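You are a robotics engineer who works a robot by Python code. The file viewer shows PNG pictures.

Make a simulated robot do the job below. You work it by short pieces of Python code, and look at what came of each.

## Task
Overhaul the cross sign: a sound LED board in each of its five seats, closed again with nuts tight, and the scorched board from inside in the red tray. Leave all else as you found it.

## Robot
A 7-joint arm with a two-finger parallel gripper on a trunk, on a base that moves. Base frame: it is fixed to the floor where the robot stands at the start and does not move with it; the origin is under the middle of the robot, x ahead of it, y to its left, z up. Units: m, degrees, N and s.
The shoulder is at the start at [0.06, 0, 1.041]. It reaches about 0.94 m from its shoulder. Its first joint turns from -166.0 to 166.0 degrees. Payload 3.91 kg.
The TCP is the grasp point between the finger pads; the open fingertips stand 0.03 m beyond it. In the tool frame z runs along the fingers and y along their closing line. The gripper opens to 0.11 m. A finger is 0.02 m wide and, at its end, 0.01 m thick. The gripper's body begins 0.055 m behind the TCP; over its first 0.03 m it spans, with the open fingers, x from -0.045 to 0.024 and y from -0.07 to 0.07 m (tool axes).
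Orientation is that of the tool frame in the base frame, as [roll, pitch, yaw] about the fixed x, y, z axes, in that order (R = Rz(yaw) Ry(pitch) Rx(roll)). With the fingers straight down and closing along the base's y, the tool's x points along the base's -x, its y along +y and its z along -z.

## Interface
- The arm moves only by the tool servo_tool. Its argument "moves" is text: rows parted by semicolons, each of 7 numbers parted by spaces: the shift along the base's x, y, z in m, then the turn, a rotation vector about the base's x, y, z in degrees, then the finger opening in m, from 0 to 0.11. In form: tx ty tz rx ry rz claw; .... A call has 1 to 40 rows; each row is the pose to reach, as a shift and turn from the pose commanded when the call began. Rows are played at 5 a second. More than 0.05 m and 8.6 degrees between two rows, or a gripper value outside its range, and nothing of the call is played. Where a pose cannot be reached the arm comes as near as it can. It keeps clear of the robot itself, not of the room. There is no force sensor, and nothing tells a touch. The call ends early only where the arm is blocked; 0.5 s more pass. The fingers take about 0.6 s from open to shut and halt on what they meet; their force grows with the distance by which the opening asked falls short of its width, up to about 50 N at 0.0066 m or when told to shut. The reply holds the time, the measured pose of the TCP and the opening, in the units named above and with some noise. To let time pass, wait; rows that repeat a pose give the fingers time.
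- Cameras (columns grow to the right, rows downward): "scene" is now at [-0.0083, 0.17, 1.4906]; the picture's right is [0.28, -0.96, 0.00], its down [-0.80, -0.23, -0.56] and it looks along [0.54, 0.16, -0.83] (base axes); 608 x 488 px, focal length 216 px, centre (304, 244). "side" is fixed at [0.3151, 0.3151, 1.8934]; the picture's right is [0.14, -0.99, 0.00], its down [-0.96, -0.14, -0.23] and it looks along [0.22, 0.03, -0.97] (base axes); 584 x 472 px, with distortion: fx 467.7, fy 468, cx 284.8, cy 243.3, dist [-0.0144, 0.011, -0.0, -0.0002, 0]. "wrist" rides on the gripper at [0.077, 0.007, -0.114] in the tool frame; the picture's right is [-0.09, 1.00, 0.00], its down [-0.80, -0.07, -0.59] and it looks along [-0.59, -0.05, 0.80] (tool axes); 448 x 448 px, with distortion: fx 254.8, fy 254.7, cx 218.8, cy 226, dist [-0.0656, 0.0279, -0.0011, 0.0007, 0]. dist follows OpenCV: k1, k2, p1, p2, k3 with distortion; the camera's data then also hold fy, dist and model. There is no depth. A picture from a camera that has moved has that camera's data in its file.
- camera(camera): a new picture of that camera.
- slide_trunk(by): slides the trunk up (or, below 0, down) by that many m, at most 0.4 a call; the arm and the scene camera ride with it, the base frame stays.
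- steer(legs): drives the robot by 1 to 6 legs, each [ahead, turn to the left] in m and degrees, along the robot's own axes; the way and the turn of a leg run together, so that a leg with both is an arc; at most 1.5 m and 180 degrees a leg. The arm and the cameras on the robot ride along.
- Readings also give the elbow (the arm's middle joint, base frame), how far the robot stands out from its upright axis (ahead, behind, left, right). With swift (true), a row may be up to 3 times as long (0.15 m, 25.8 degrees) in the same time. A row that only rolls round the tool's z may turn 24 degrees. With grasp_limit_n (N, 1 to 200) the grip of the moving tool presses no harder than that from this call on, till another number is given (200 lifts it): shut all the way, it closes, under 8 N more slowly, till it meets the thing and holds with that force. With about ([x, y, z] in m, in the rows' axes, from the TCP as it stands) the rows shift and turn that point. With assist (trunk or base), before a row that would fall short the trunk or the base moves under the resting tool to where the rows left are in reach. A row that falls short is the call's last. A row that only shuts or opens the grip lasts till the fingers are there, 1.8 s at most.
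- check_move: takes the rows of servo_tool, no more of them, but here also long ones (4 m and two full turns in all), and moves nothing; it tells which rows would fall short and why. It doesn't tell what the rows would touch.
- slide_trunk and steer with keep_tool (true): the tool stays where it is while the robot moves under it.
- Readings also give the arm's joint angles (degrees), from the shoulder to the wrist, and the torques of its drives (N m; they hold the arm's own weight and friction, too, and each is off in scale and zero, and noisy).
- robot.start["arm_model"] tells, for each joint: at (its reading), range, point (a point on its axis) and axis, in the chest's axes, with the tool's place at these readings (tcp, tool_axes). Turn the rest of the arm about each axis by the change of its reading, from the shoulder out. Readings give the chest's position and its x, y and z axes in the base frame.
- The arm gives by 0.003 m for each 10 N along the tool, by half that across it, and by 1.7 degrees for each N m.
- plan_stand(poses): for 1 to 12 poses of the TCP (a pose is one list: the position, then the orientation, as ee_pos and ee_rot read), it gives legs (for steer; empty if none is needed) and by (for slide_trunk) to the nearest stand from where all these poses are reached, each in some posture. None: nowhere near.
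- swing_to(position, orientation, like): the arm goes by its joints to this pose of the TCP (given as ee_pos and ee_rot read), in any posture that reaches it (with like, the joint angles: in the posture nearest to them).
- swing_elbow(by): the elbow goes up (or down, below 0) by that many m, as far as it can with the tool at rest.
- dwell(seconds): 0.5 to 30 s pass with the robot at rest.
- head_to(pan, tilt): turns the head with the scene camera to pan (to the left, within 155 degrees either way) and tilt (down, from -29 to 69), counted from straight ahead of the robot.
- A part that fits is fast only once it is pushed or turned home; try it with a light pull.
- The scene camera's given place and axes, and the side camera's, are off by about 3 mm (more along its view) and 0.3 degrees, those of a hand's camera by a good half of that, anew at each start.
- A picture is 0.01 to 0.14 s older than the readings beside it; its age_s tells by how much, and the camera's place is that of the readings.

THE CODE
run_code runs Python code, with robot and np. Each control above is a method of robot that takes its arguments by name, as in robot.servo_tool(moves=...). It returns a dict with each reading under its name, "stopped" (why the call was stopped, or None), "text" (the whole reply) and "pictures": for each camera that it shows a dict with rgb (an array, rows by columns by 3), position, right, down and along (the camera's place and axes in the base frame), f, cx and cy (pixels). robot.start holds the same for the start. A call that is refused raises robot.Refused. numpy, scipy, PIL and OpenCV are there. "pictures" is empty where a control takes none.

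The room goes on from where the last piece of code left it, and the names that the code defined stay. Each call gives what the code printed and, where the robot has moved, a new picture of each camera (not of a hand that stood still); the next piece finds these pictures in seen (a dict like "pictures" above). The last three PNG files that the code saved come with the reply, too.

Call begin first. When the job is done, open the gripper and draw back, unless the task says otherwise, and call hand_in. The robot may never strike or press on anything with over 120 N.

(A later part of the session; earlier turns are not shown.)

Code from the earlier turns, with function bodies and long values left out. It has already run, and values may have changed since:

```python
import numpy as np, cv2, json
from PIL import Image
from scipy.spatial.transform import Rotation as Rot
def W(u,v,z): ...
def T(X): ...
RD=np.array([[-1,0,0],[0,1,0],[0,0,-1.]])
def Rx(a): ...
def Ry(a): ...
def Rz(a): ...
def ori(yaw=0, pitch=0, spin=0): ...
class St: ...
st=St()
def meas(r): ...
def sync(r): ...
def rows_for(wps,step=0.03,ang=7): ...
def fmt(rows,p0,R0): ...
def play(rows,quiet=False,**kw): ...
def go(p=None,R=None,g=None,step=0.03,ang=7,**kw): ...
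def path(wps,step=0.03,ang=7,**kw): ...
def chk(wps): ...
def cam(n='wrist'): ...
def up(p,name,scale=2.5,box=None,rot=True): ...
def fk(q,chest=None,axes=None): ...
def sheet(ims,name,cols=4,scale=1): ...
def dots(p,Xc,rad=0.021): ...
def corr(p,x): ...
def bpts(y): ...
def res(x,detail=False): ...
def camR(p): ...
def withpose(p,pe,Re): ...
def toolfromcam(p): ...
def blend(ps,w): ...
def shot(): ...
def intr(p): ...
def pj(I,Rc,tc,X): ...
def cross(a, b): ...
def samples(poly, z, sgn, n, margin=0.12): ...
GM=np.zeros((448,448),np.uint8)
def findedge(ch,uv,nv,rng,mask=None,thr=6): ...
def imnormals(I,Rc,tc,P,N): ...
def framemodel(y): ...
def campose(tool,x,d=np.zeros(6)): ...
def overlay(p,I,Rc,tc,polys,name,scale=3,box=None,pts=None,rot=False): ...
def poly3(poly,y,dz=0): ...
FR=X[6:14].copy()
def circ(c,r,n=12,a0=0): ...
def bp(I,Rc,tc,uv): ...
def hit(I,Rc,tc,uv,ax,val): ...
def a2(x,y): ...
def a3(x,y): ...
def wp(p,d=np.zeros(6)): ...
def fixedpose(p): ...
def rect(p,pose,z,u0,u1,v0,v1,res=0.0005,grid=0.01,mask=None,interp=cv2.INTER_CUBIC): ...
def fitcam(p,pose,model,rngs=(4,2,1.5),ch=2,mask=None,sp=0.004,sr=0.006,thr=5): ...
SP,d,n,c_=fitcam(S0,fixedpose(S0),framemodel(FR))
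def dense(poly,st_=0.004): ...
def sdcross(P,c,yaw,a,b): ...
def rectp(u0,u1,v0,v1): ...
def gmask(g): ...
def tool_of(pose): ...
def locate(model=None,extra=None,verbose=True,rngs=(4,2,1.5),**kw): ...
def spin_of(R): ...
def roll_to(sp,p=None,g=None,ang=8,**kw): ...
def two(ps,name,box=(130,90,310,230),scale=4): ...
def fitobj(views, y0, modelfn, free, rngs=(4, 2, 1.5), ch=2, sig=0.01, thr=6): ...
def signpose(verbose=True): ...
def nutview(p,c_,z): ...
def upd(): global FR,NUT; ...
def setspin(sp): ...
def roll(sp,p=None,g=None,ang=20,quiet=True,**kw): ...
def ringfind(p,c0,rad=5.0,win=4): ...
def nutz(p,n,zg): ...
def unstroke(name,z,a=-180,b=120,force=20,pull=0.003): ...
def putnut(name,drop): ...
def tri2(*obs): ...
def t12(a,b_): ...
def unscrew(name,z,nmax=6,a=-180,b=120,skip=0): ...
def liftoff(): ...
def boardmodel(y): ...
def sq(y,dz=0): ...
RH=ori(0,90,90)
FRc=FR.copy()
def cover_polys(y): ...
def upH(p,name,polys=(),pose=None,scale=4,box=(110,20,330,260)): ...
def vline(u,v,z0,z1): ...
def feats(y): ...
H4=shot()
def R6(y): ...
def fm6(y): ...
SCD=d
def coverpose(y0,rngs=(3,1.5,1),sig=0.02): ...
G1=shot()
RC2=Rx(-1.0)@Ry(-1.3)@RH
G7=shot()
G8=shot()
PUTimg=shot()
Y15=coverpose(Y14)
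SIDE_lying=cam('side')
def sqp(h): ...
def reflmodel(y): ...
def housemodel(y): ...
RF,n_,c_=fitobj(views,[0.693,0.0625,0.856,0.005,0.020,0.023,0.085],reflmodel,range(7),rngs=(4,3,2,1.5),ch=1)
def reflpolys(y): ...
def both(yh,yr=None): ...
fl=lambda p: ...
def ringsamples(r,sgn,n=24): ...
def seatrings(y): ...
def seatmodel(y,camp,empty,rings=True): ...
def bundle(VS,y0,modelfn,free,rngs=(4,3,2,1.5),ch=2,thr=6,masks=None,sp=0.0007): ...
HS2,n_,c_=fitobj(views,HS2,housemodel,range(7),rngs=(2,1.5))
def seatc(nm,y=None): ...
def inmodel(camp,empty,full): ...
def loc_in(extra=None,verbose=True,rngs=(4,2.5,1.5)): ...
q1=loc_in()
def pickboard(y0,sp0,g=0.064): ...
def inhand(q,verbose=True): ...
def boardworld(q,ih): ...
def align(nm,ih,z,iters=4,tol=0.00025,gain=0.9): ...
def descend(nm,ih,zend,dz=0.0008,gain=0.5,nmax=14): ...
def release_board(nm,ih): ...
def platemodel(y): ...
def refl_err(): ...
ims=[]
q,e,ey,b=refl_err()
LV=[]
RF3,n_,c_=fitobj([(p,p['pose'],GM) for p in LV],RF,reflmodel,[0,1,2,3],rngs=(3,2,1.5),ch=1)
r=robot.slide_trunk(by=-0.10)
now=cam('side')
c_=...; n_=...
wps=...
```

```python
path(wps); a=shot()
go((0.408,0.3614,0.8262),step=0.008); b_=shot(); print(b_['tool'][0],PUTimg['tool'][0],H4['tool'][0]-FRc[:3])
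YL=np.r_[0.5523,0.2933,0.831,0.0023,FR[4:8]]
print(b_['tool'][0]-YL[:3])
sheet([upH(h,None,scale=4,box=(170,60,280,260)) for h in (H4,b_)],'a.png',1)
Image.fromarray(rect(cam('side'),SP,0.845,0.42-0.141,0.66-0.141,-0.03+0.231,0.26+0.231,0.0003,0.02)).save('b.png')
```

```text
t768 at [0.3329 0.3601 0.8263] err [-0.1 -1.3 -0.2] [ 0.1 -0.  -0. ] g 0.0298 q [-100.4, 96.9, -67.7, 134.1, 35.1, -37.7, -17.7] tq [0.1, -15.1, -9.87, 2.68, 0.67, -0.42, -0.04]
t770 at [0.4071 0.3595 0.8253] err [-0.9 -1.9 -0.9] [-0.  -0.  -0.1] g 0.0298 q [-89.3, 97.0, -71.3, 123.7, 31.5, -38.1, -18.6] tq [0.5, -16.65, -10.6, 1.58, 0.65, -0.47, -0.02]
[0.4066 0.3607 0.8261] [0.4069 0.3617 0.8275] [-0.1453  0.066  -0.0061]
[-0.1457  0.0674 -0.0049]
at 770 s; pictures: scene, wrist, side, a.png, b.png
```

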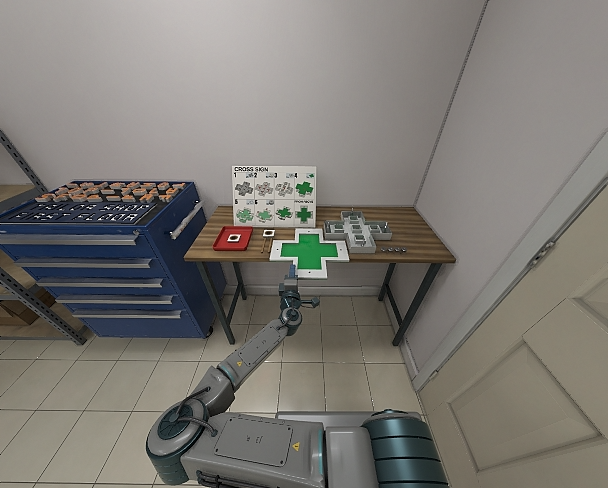

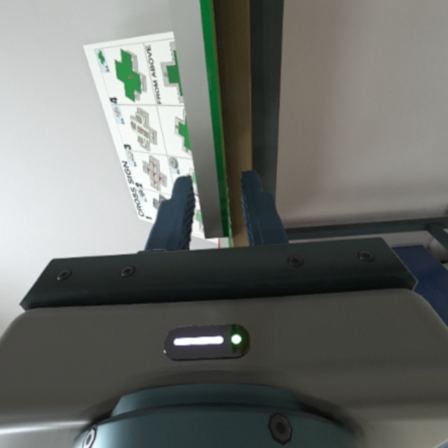

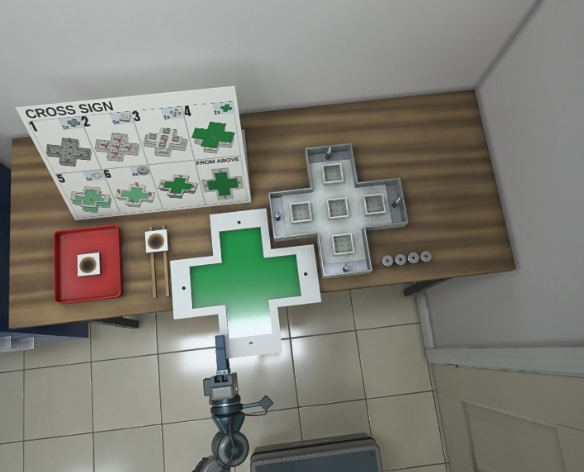

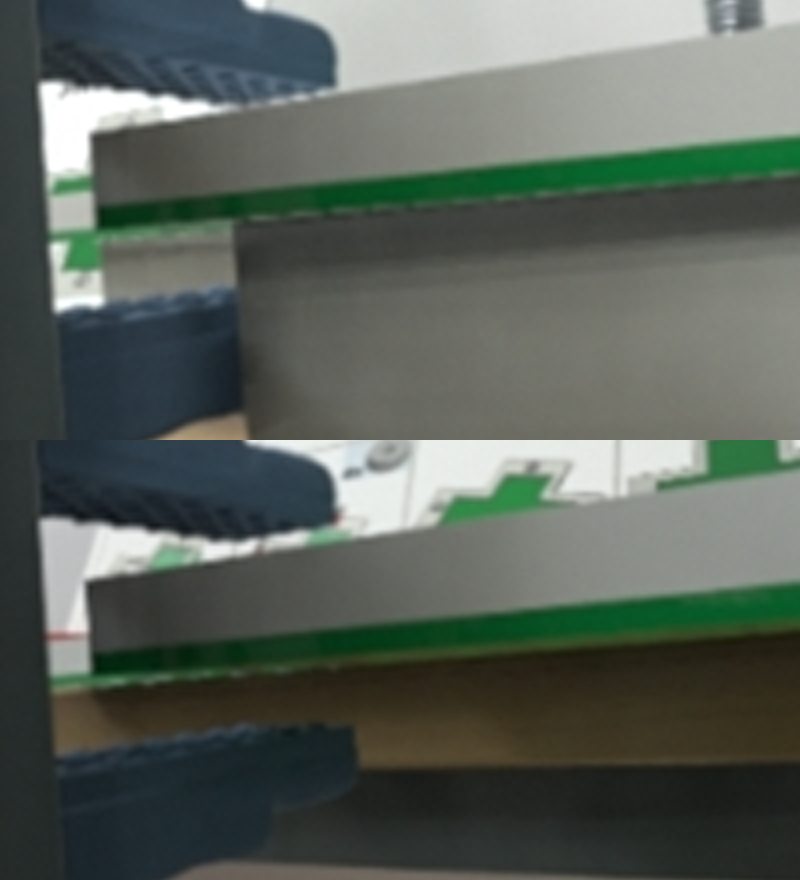

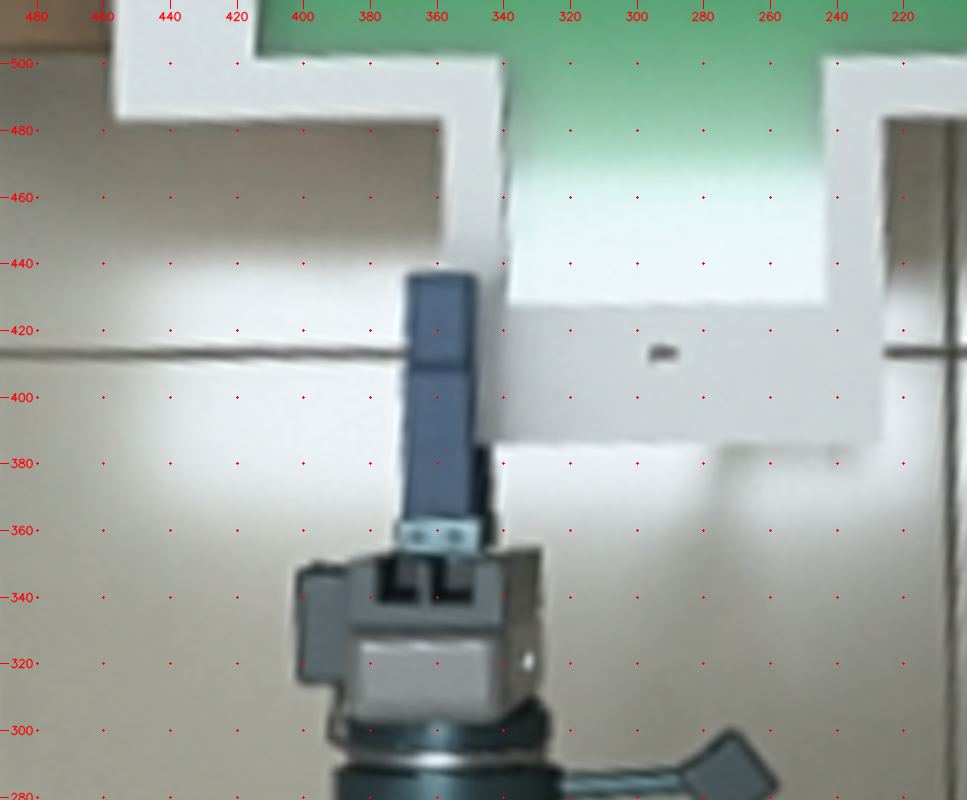

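```python
SCN0=cam('scene'); SCN0pose=fixedpose(SCN0)
SCP,d,n_,c_=fitcam(SCN0,(Rot.from_rotvec(SCD[3:]).as_matrix()@SCN0pose[0],SCN0pose[1]+SCD[:3]),(np.vstack([framemodel(YL)[0],housemodel(HS2)[0]]),np.vstack([framemodel(YL)[1],housemodel(HS2)[1]])),rngs=(2,1.5,1),sp=0.002,sr=0.002); print(d*1000,n_,c_)
Ya=coverpose(np.r_[YL,0,0])
go(st.p+[0,0.001,-0.0007]); go(g=0,grasp_limit_n=200); Ja=shot(); GP2=st.p.copy()
go(st.p+[0,0,0.006],RC2,step=0.0015); y=Ya.copy(); y[2]+=0.005; Yb=coverpose(y)
go(st.p+[0,0,0.02],step=0.003); y=Yb.copy(); y[2]+=0.02; Yc=coverpose(y); Jb=shot()
sheet([upH(h,None,scale=4,box=(170,0,280,260)) for h in (G8,Jb)],'a.png',1)
```

```text
[ 1.3018 -0.502   1.8071  5.2861  0.5036 -2.8827] 235 121.56796885048861
cover [552.4 293.3 830.8] yaw,roll,pitch [0.13 0.06 0.07] 285 64 camshift [0. 0. 0.]
t771 at [0.4062 0.3619 0.8258] err [-1.8 -0.5  0.3] [ 0.   0.1 -0.1] g 0.0298 q [-89.3, 97.0, -71.3, 123.5, 31.5, -37.9, -18.7] tq [-0.52, -15.76, -10.87, 1.73, 0.84, -0.32, -0.05]
t776 at [0.4061 0.3619 0.8262] err [-1.9 -0.5  0.7] [-0.  -0.  -0.1] g 0.0117 q [-89.3, 97.0, -71.4, 123.5, 31.5, -37.8, -18.8] tq [-0.48, -15.88, -9.35, 1.45, 0.5, -0.34, 0.02]
t778 at [0.407  0.3615 0.8277] err [-1.  -0.9 -3.8] [ 0.4  1.1 -0.2] g 0.0117 q [-89.4, 96.9, -71.8, 123.7, 31.1, -37.7, -19.2] tq [-0.09, -16.96, -14.15, 2.23, 1.44, -0.83, -0.38]
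cover [552.7 293.4 835. ] yaw,roll,pitch [ 0.1  -0.09 -0.02] 280 53 camshift [0.7 0.1 0. ]
t780 at [0.4079 0.3612 0.85  ] err [-0.1 -1.2 -1.5] [ 0.3  1.1 -0.2] g 0.0117 q [-89.2, 94.1, -73.3, 124.8, 28.1, -38.2, -19.3] tq [-0.6, -16.44, -14.01, 1.59, 1.54, -0.82, -0.38]
cover [553.1 293.2 855.6] yaw,roll,pitch [ 0.05  0.02 -0.24] 276 56 camshift [0.7 0.1 0. ]
at 781 s; pictures: scene, wrist, side, a.png
```

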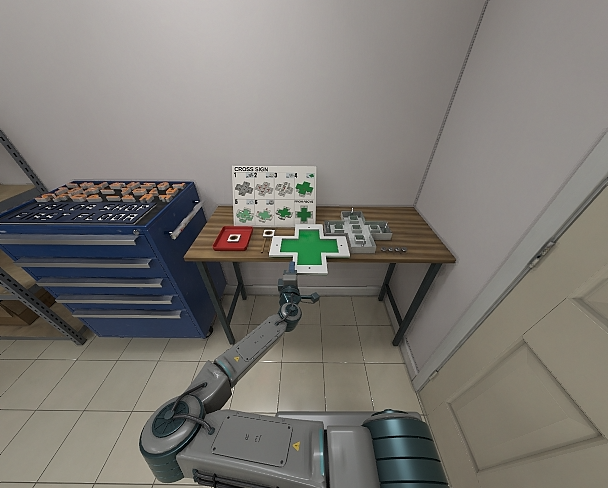

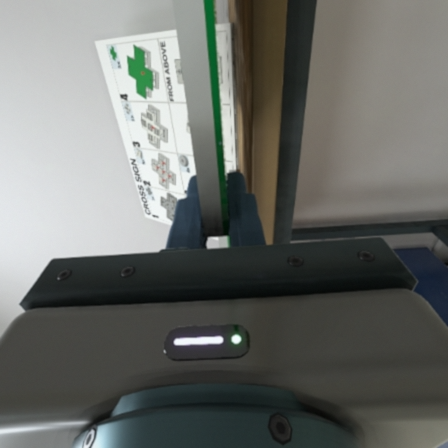

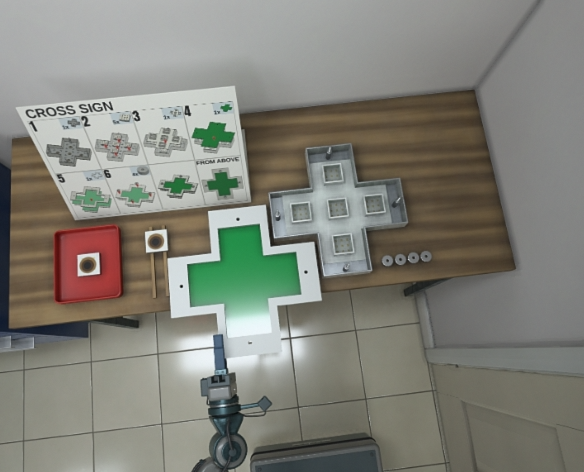

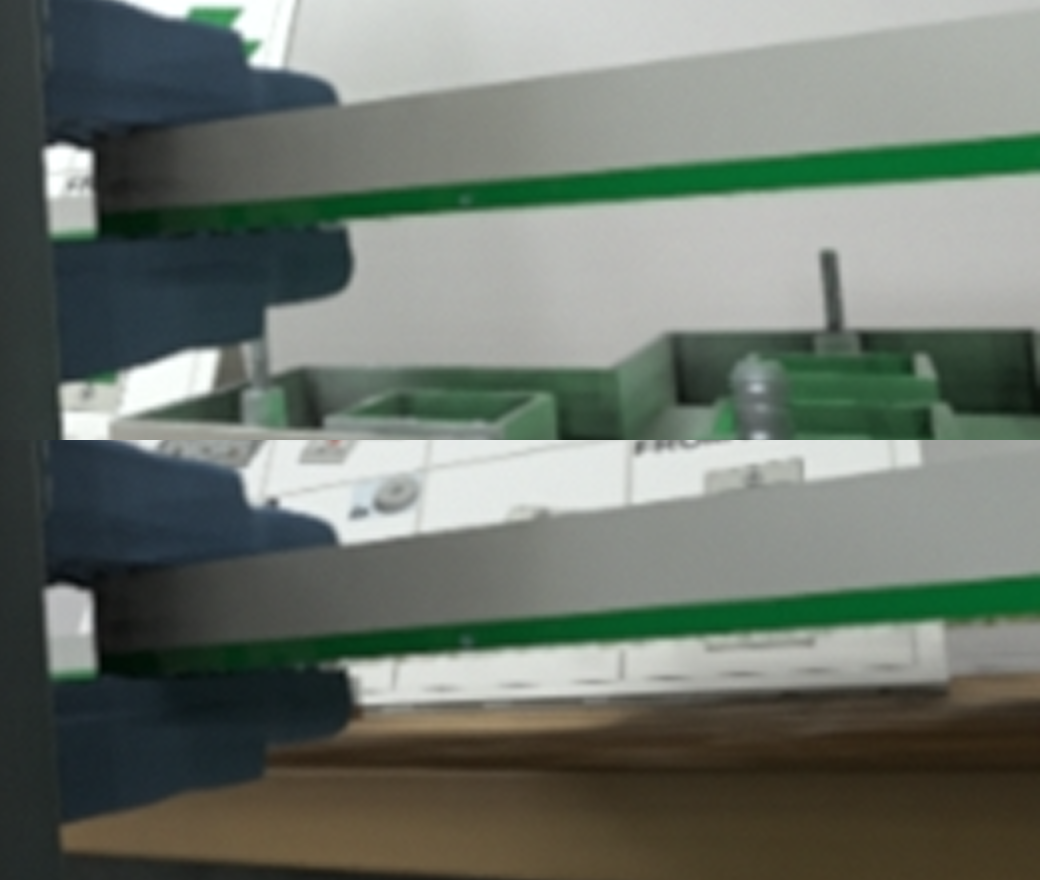

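```python
TG=np.array([0.6929,0.0624]); TY=0.28
go((st.p[0],st.p[1],0.919),step=0.01,quiet=True)
go(st.p+[0,TG[1]-Yc[1],0],step=0.015); go(st.p+[TG[0]-Yc[0],0,0],step=0.012); print(T(st.last['elbow']))
y=Yc.copy(); y[:3]=[*TG,0.9225]; Yd=coverpose(y,rngs=(4,2,1))
def cover_fix(y,dz=0,gain=1.0,level=True):
    # turn about the cover's centre, then shift
    dR=Rz(gain*(TY-np.degrees(y[3])))
    if level: dR=dR@Ry(-0.6*gain*np.degrees(y[9]))@Rx(-0.6*gain*np.degrees(y[8]))
    c=y[:3]; p=c+dR@(st.p-c)+np.r_[gain*(TG-y[:2]),dz]
    go(p,dR@st.R,step=0.003,quiet=True); y=y.copy(); y[:2]+=gain*(TG-y[:2]); y[2]+=dz; return coverpose(y)
Yd=cover_fix(Yd,0.9193-Yd[2]); Jc=shot(); print(st.p)
sheet([upH(h,None,scale=4,box=(200,0,320,260)) for h in (G8,Jc)],'a.png',1)
```

```text
t788 at [0.4063 0.1312 0.9178] err [-1.7 -0.4 -1.2] [0.4 1.1 0.1] g 0.0117 q [-57.7, 86.1, -79.6, 137.4, 7.0, -79.6, -10.7] tq [-0.33, -17.4, -12.7, 0.28, 2.87, -0.46, -0.38]
t791 at [0.5472 0.1298 0.9174] err [-0.6 -1.8 -1.6] [0.4 1.1 0.1] g 0.0117 q [-47.8, 85.0, -80.9, 111.4, 4.1, -63.1, -12.2] tq [-0.61, -21.4, -14.61, -0.61, 2.58, -0.54, -0.37]
[0.1492 0.4201 0.9792]
cover [692.9  63.3 921.9] yaw,roll,pitch [0.35 0.16 0.09] 290 85 camshift [  0.8  -0.1 -11.4]
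cover [692.7  62.4 919.3] yaw,roll,pitch [0.32 0.11 0.01] 301 71 camshift [  0.8  -0.2 -11.4]
[0.5479 0.1309 0.9162]
at 793 s; pictures: scene, wrist, side, a.png
```

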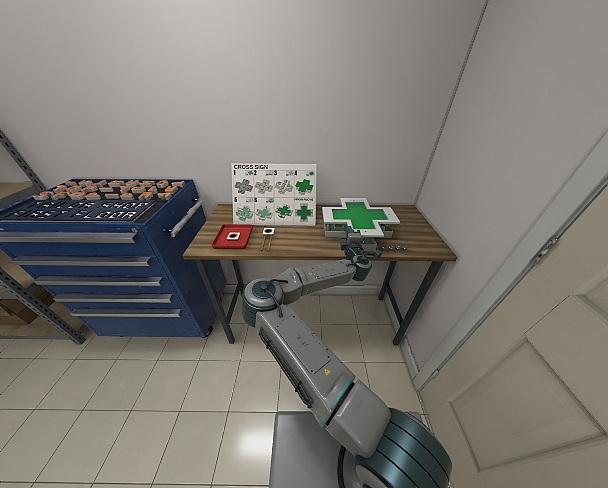

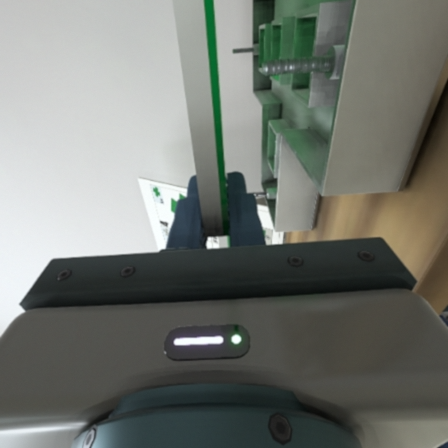

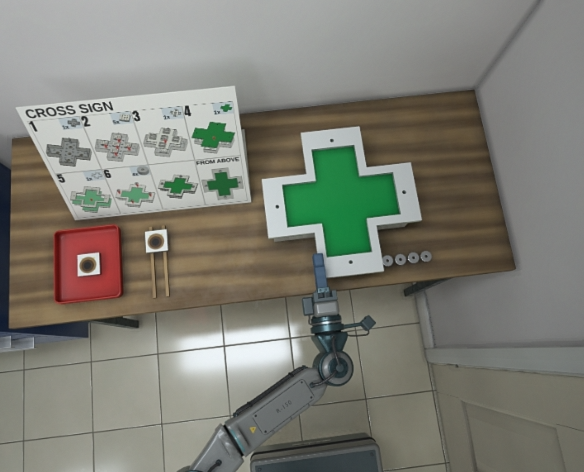

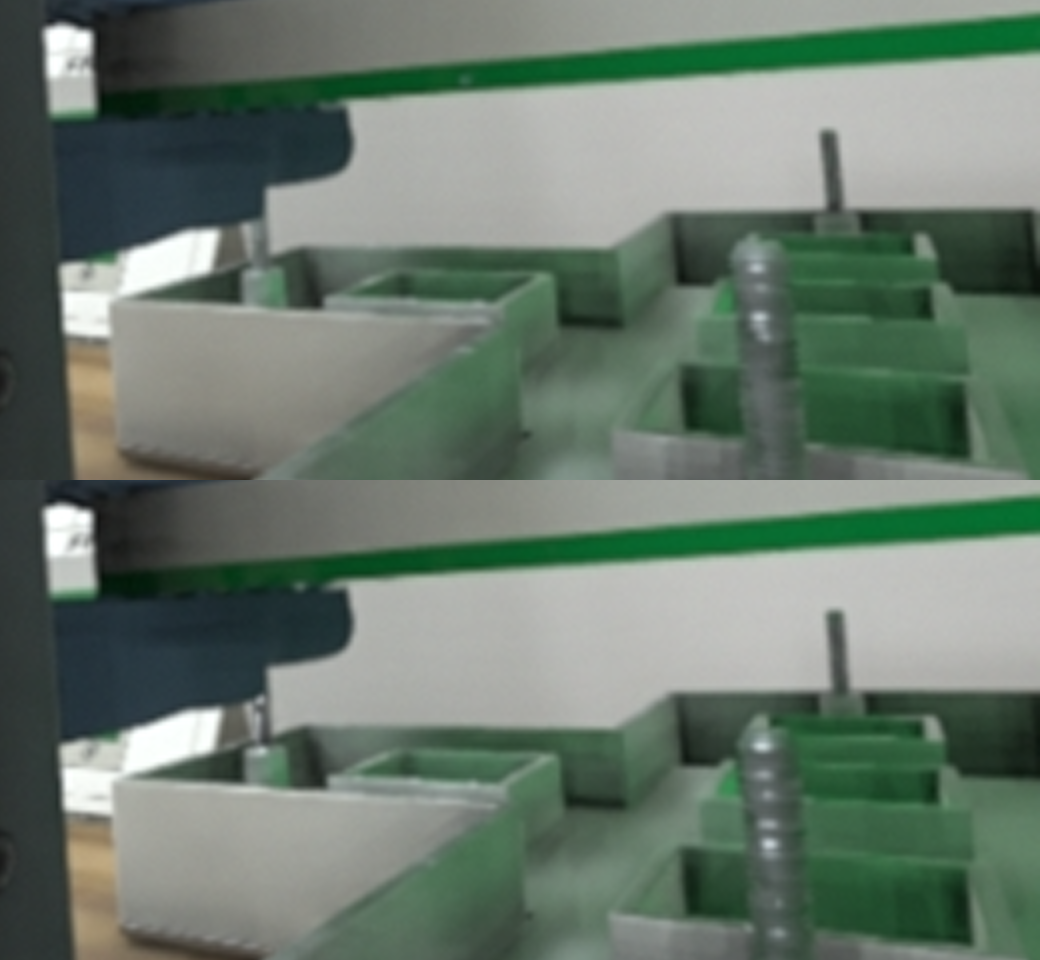

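```python
ims=[]
def stepdown(y,zt,gain=0.6,level=True):
    y=cover_fix(y,zt-y[2],gain,level); r=st.last; pm,Rm=meas(r)
    print('   cmd z %.4f'%st.p[2],'err',np.round((pm-st.p)*1000,1),np.round(np.degrees(Rot.from_matrix(Rm@st.R.T).as_rotvec()),1),r['joint torques']); ims.append(shot()); return y
for zt in (0.908,0.9035,0.902): Yd=stepdown(Yd,zt)
sheet([upH(h,None,scale=4,box=(200,0,300,260)) for h in (G7,ims[-2],ims[-1])],'a.png',1)
```

```text
cover [693.   61.8 907.6] yaw,roll,pitch [ 0.34  0.1  -0.07] 297 79 camshift [  0.8  -0.2 -11.4]
   cmd z 0.9048 err [-0.7 -2.7 -2.6] [0.5 1.2 0.2] [-0.66, -21.18, -14.58, -0.54, 2.53, -0.57, -0.35]
cover [693.3  62.1 902.9] yaw,roll,pitch [0.36 0.03 0.  ] 299 72 camshift [  0.9  -0.1 -11.4]
   cmd z 0.9007 err [-0.  -2.2 -2. ] [0.6 1.1 0.2] [-0.79, -20.69, -14.22, -0.36, 2.56, -0.58, -0.39]
cover [692.1  62.4 902.2] yaw,roll,pitch [ 0.38  0.29 -0.05] 295 77 camshift [  0.9  -0.2 -11.4]
   cmd z 0.8999 err [-0.9 -2.4 -2.2] [0.6 1.1 0.3] [-0.47, -21.68, -14.59, -0.47, 2.42, -0.58, -0.32]
at 801 s; pictures: scene, wrist, side, a.png
```

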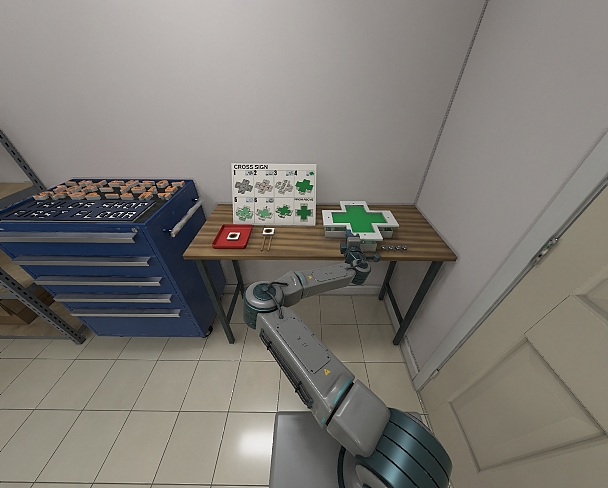

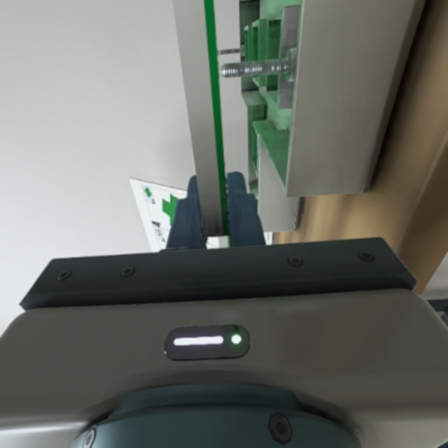

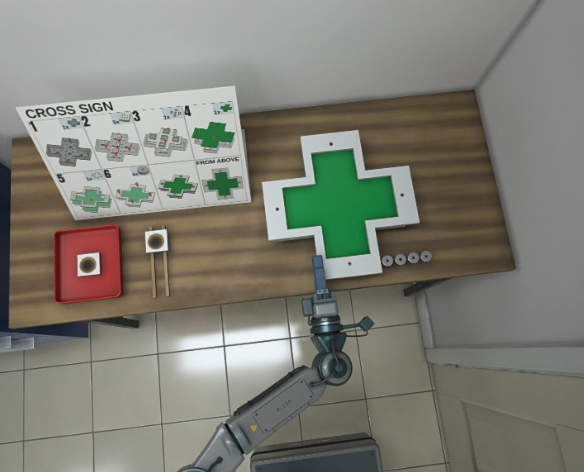

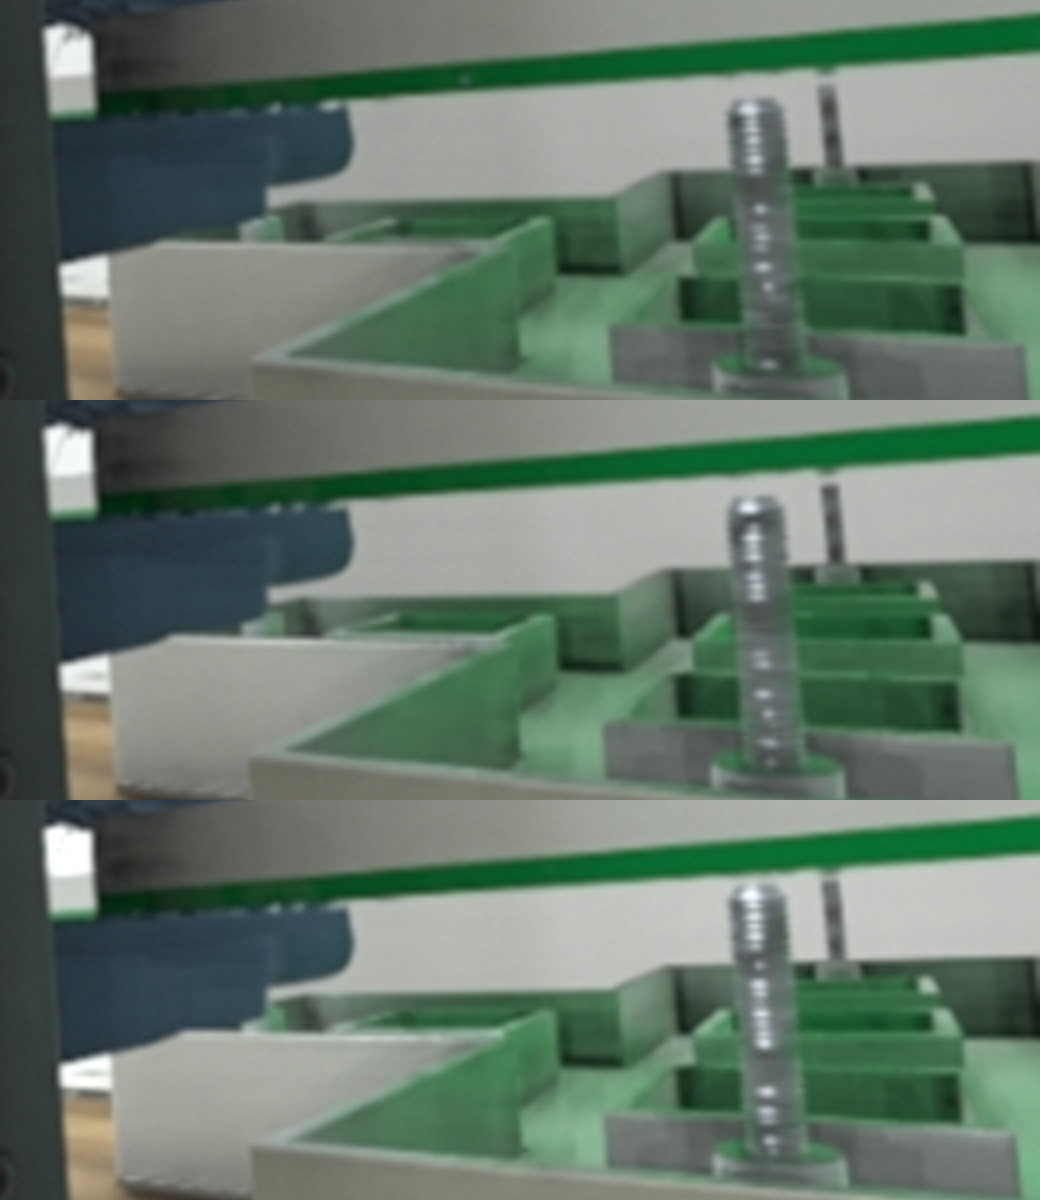

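```python
TY=0.19; TG=np.array([0.6929,0.0622]); ims=[]
Yd=stepdown(Yd,0.9015,0.9,False)
Yd=stepdown(Yd,0.900,0.5,False)
Yd=stepdown(Yd,0.898,0.4,False)
sheet([upH(h,None,scale=4,box=(200,0,300,260)) for h in ims],'a.png',1)
```

```text
cover [692.8  62.1 901.3] yaw,roll,pitch [-0.17  0.31  0.04] 298 85 camshift [  0.8  -0.2 -11.4]
   cmd z 0.8992 err [-0.4  0.3 -1.6] [ 0.7  1.4 -0.1] [-0.33, -21.46, -14.44, -0.86, 2.4, -0.65, -0.34]
cover [693.3  62.  900.7] yaw,roll,pitch [-0.02  0.33 -0.05] 302 89 camshift [  0.8  -0.1 -11.4]
   cmd z 0.8979 err [-1.  -1.7 -1.7] [ 0.6  1.2 -0. ] [0.26, -20.76, -14.37, -0.76, 2.54, -0.69, -0.38]
cover [692.9  62.2 898. ] yaw,roll,pitch [-0.08 -0.02  0.21] 298 85 camshift [  0.8  -0.2 -11.4]
   cmd z 0.8952 err [-0.9 -1.  -2.8] [ 0.6  1.3 -0.1] [0.43, -21.69, -14.58, -0.36, 2.43, -0.77, -0.29]
at 807 s; pictures: scene, wrist, side, a.png
```

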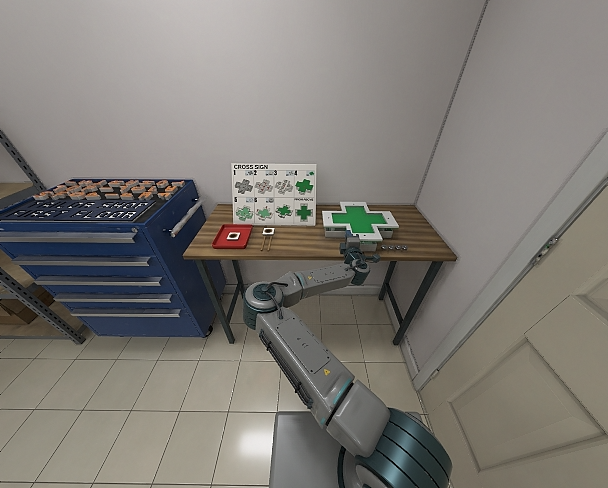

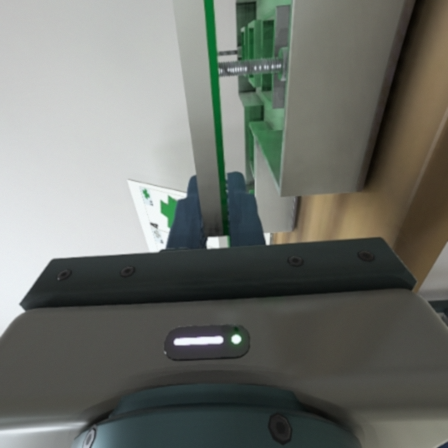

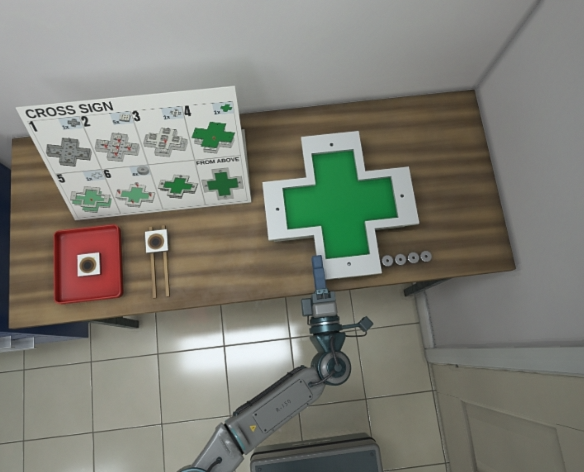

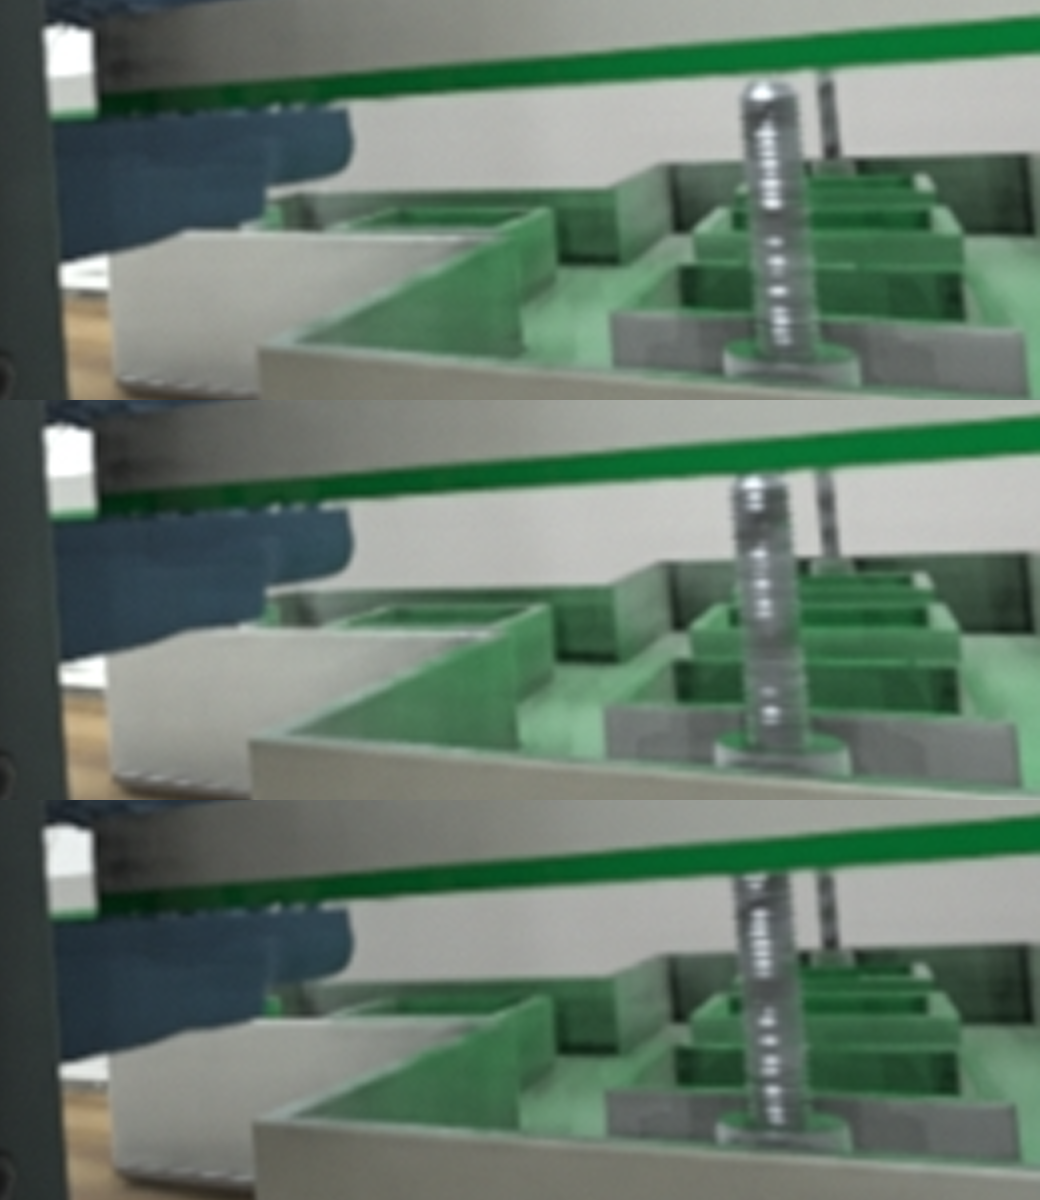

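```python
ims=[]; TY=0.2
for zt in (0.896,0.8935,0.890,0.885):
    Yd=stepdown(Yd,zt,0.45,False)
    tq=st.last['joint torques']
    if tq[4]<1.9 or tq[6]>-0.18: print('load dropped'); break
sheet([upH(h,None,scale=3,box=(160,0,300,260)) for h in ims],'a.png',2)
```

```text
cover [693.8  63.1 896.7] yaw,roll,pitch [ 0.45  0.15 -0.19] 299 78 camshift [  0.9  -0.2 -11.4]
   cmd z 0.8932 err [ 1.1 -0.9 -2.3] [0.7 1.  0.2] [-0.74, -22.02, -14.71, -0.59, 2.46, -0.59, -0.28]
cover [693.   62.3 892.9] yaw,roll,pitch [ 0.46  0.19 -0.27] 301 90 camshift [  0.8  -0.2 -11.4]
   cmd z 0.8900 err [-0.1 -1.6 -1.5] [0.7 1.  0.3] [-0.12, -21.95, -14.7, -0.65, 2.4, -0.62, -0.3]
cover [692.5  62.1 890.2] yaw,roll,pitch [ 0.01  0.41 -0.12] 296 93 camshift [  0.8  -0.2 -11.4]
   cmd z 0.8871 err [-0.3 -0.8 -1. ] [ 0.7  1.3 -0.1] [0.28, -21.85, -14.93, -0.14, 2.4, -0.56, -0.3]
cover [692.2  61.6 885.7] yaw,roll,pitch [ 0.2   0.27 -0.13] 297 101 camshift [  0.8  -0.1 -11.4]
   cmd z 0.8819 err [-0.4 -2.2 -2.3] [0.8 1.1 0.1] [0.38, -20.93, -14.34, -0.25, 2.57, -0.3, -0.38]
at 815 s; pictures: scene, wrist, side, a.png
```

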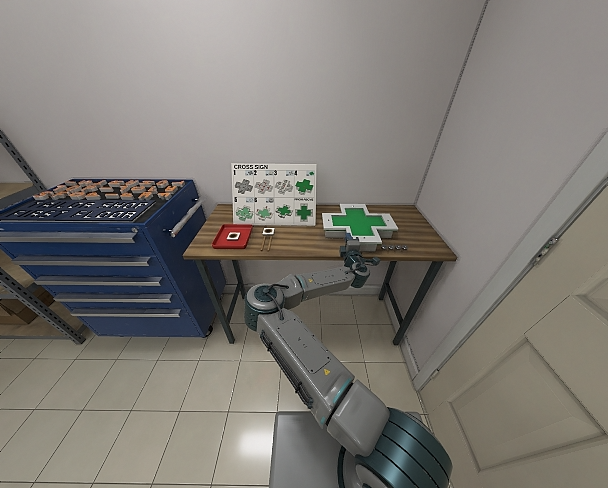

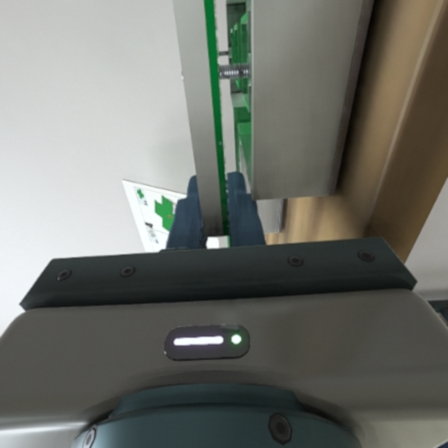

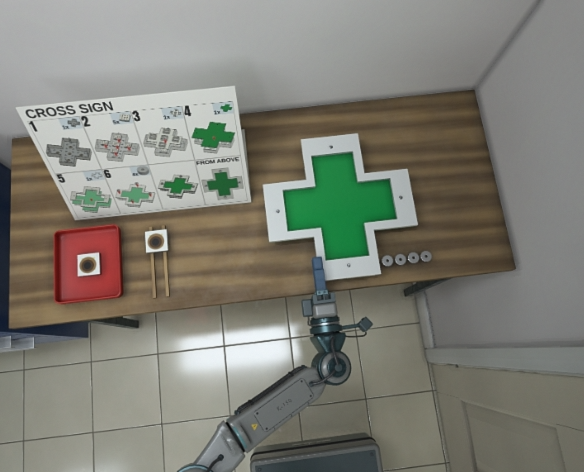

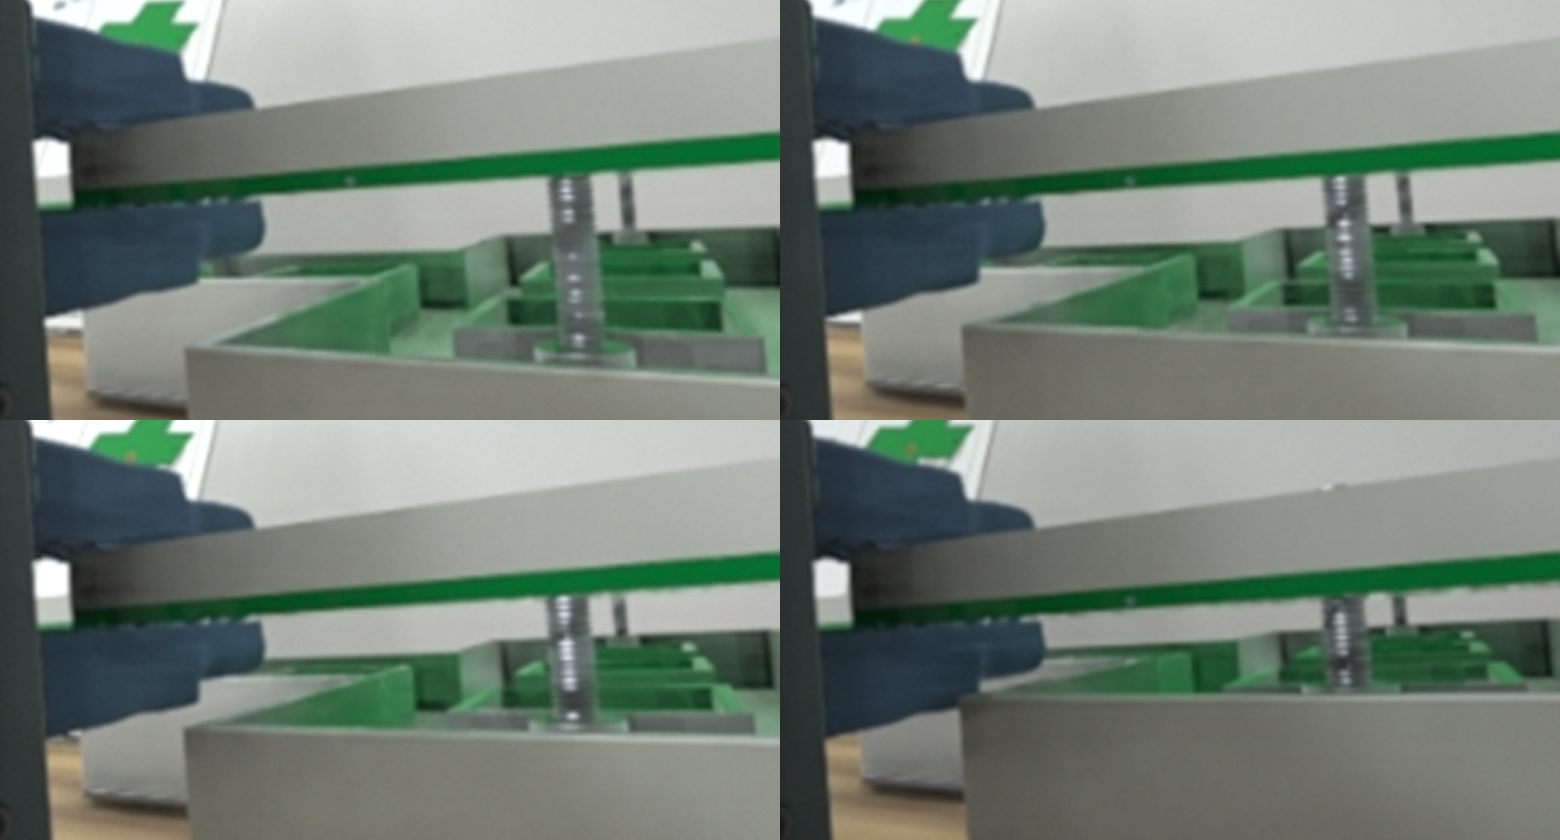

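```python
ims=[]; TG=np.array([0.6929,0.0625]); TY=0.25
for zt in (0.881,0.8765): Yd=stepdown(Yd,zt,0.6,False)
dyaw=np.degrees(Rot.from_matrix(st.R@RC2.T).as_rotvec()); print(dyaw)
go((st.p[0],st.p[1],0.8678),Rz(dyaw[2])@RH,step=0.001); y=Yd.copy(); y[2]=0.8725; Yd=coverpose(y); ims.append(shot())
sheet([upH(h,None,scale=3,box=(160,0,300,260)) for h in ims+[G1]],'a.png',2)
```

```text
cover [693.1  61.8 879.2] yaw,roll,pitch [ 0.08  0.3  -0.15] 298 94 camshift [  0.9  -0.2 -11.4]
   cmd z 0.8772 err [-0.9 -2.2 -2.3] [ 0.7  1.2 -0.1] [-0.29, -20.64, -14.08, 0.31, 2.48, -0.42, -0.36]
cover [692.5  62.4 876.3] yaw,roll,pitch [0.47 0.18 0.02] 302 91 camshift [  0.8  -0.2 -11.4]
   cmd z 0.8745 err [-0.7 -3.5 -1.7] [0.7 1.3 0.2] [-0.74, -21.34, -14.65, -0.22, 2.54, -0.64, -0.38]
[-0.1833 -0.0363  0.0238]
t822 at [0.5475 0.1299 0.8678] err [-0.7 -1.7  0. ] [-0.3 -0.1  0.2] g 0.0117 q [-47.0, 89.2, -76.6, 110.0, 10.5, -63.7, -14.7] tq [0.09, -19.39, -10.72, -0.17, 0.34, -0.3, 0.03]
cover [693.   63.4 872.4] yaw,roll,pitch [0.51 0.24 0.01] 301 107 camshift [  0.1  -0.1 -11.3]
at 823 s; pictures: scene, wrist, side, a.png
```

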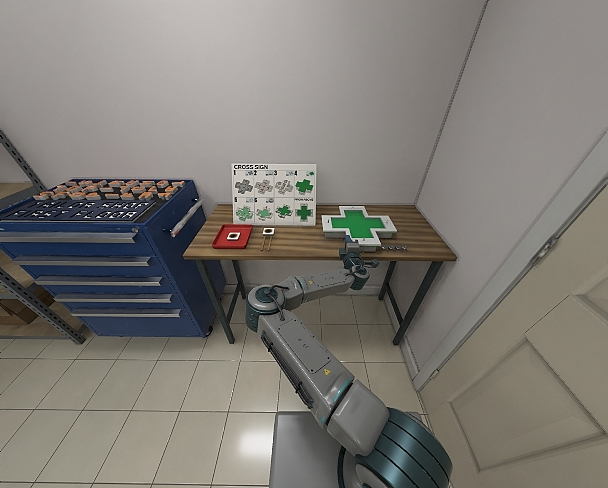

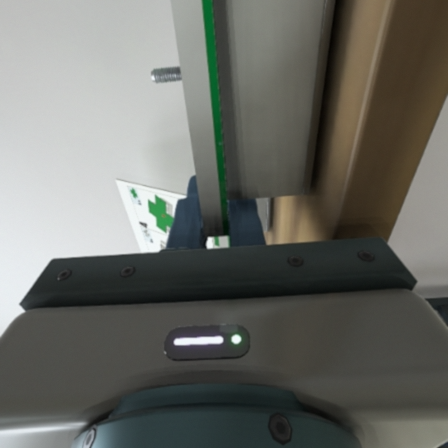

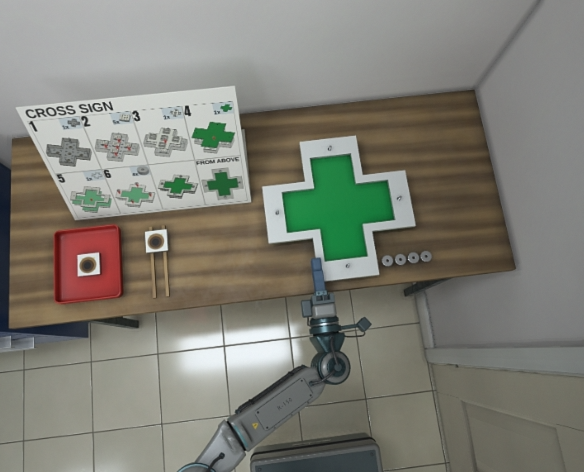

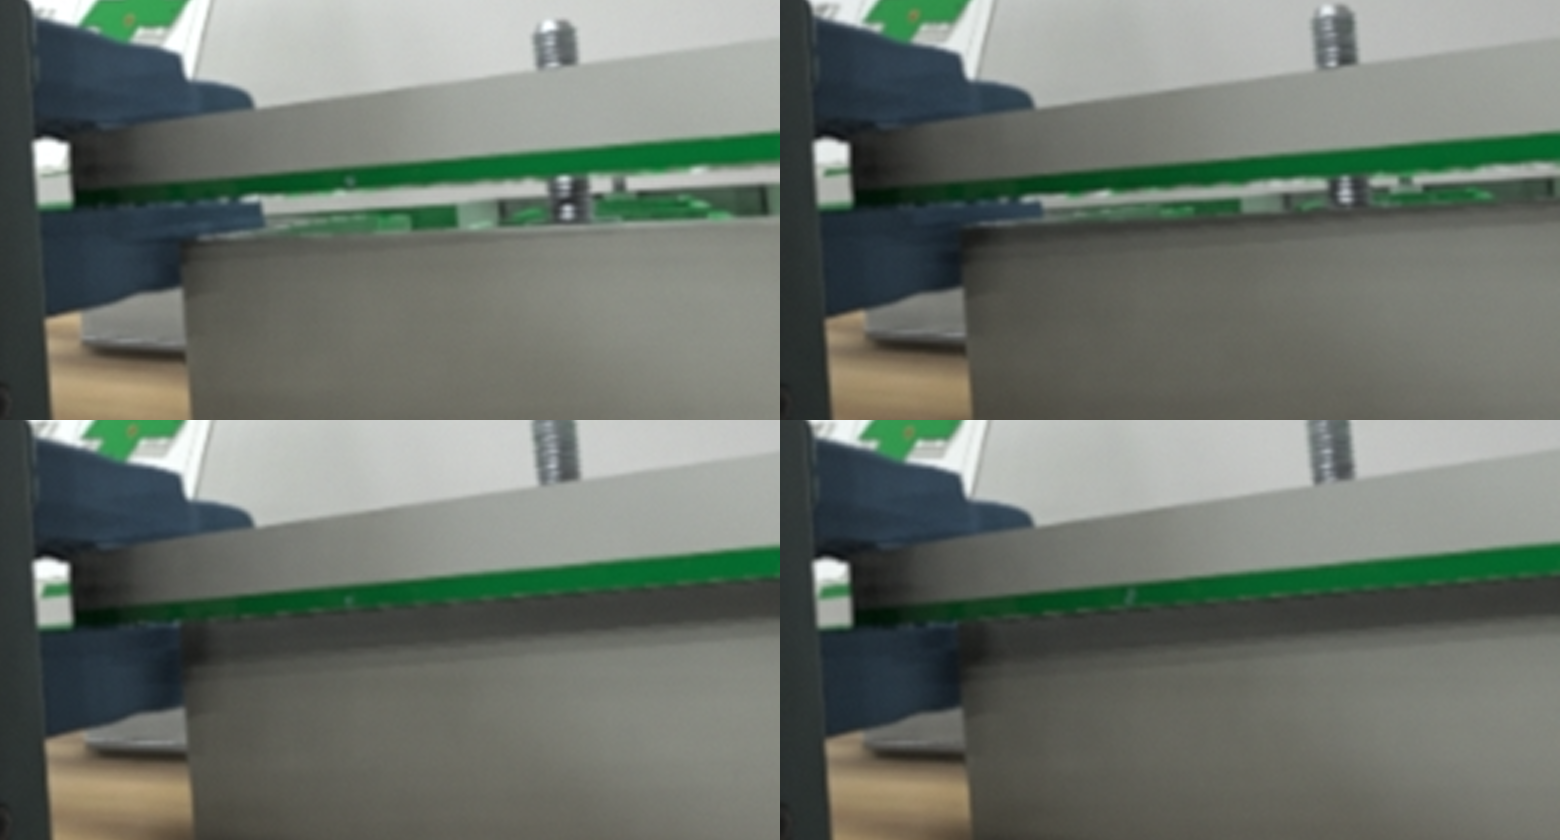

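```python
TG=np.array([0.6930,0.0625]); TY=0.28
Yd=cover_fix(Yd,0.0008,1.0,False)
if abs(Yd[1]-TG[1])>0.0004 or abs(np.degrees(Yd[3])-TY)>0.15: Yd=cover_fix(Yd,0,0.8,False)
go(g=0.028); a=shot(); Yd=coverpose(Yd)
go(st.p+[0,0.004,0],step=0.002,quiet=True); go(st.p+[-0.09,0,0],step=0.01); b_=shot(); upd()
sheet([upH(h,None,scale=3,box=(140,0,320,260)) for h in (a,b_)],'a.png',2)
```

```text
cover [692.8  63.4 872.6] yaw,roll,pitch [ 0.29  0.37 -0.01] 296 91 camshift [  0.2  -0.1 -11.4]
cover [692.8  63.4 872.5] yaw,roll,pitch [0.29 0.4  0.  ] 296 92 camshift [  0.    0.1 -11.4]
t828 at [0.5478 0.1275 0.8669] err [-0.8 -3.1 -1.7] [-0.2  0.   0.2] g 0.0277 q [-46.9, 89.1, -76.5, 110.0, 10.4, -63.6, -14.6] tq [-0.63, -19.16, -11.25, -0.18, 1.21, -0.23, -0.07]
cover [693.   62.5 872.2] yaw,roll,pitch [0.4  0.29 0.01] 298 105 camshift [  0.3  -0.1 -11.4]
t832 at [0.4583 0.1325 0.8674] err [-0.3 -2.1 -1.2] [-0.2  0.   0.3] g 0.0277 q [-54.2, 89.7, -75.0, 127.1, 12.6, -73.6, -12.7] tq [0.35, -16.44, -10.16, 0.47, 1.32, -0.3, -0.06]
sign moved (mm, mm, deg) [-0.35 -0.29] 0.2 156 46
at 832 s; pictures: scene, wrist, side, a.png
```

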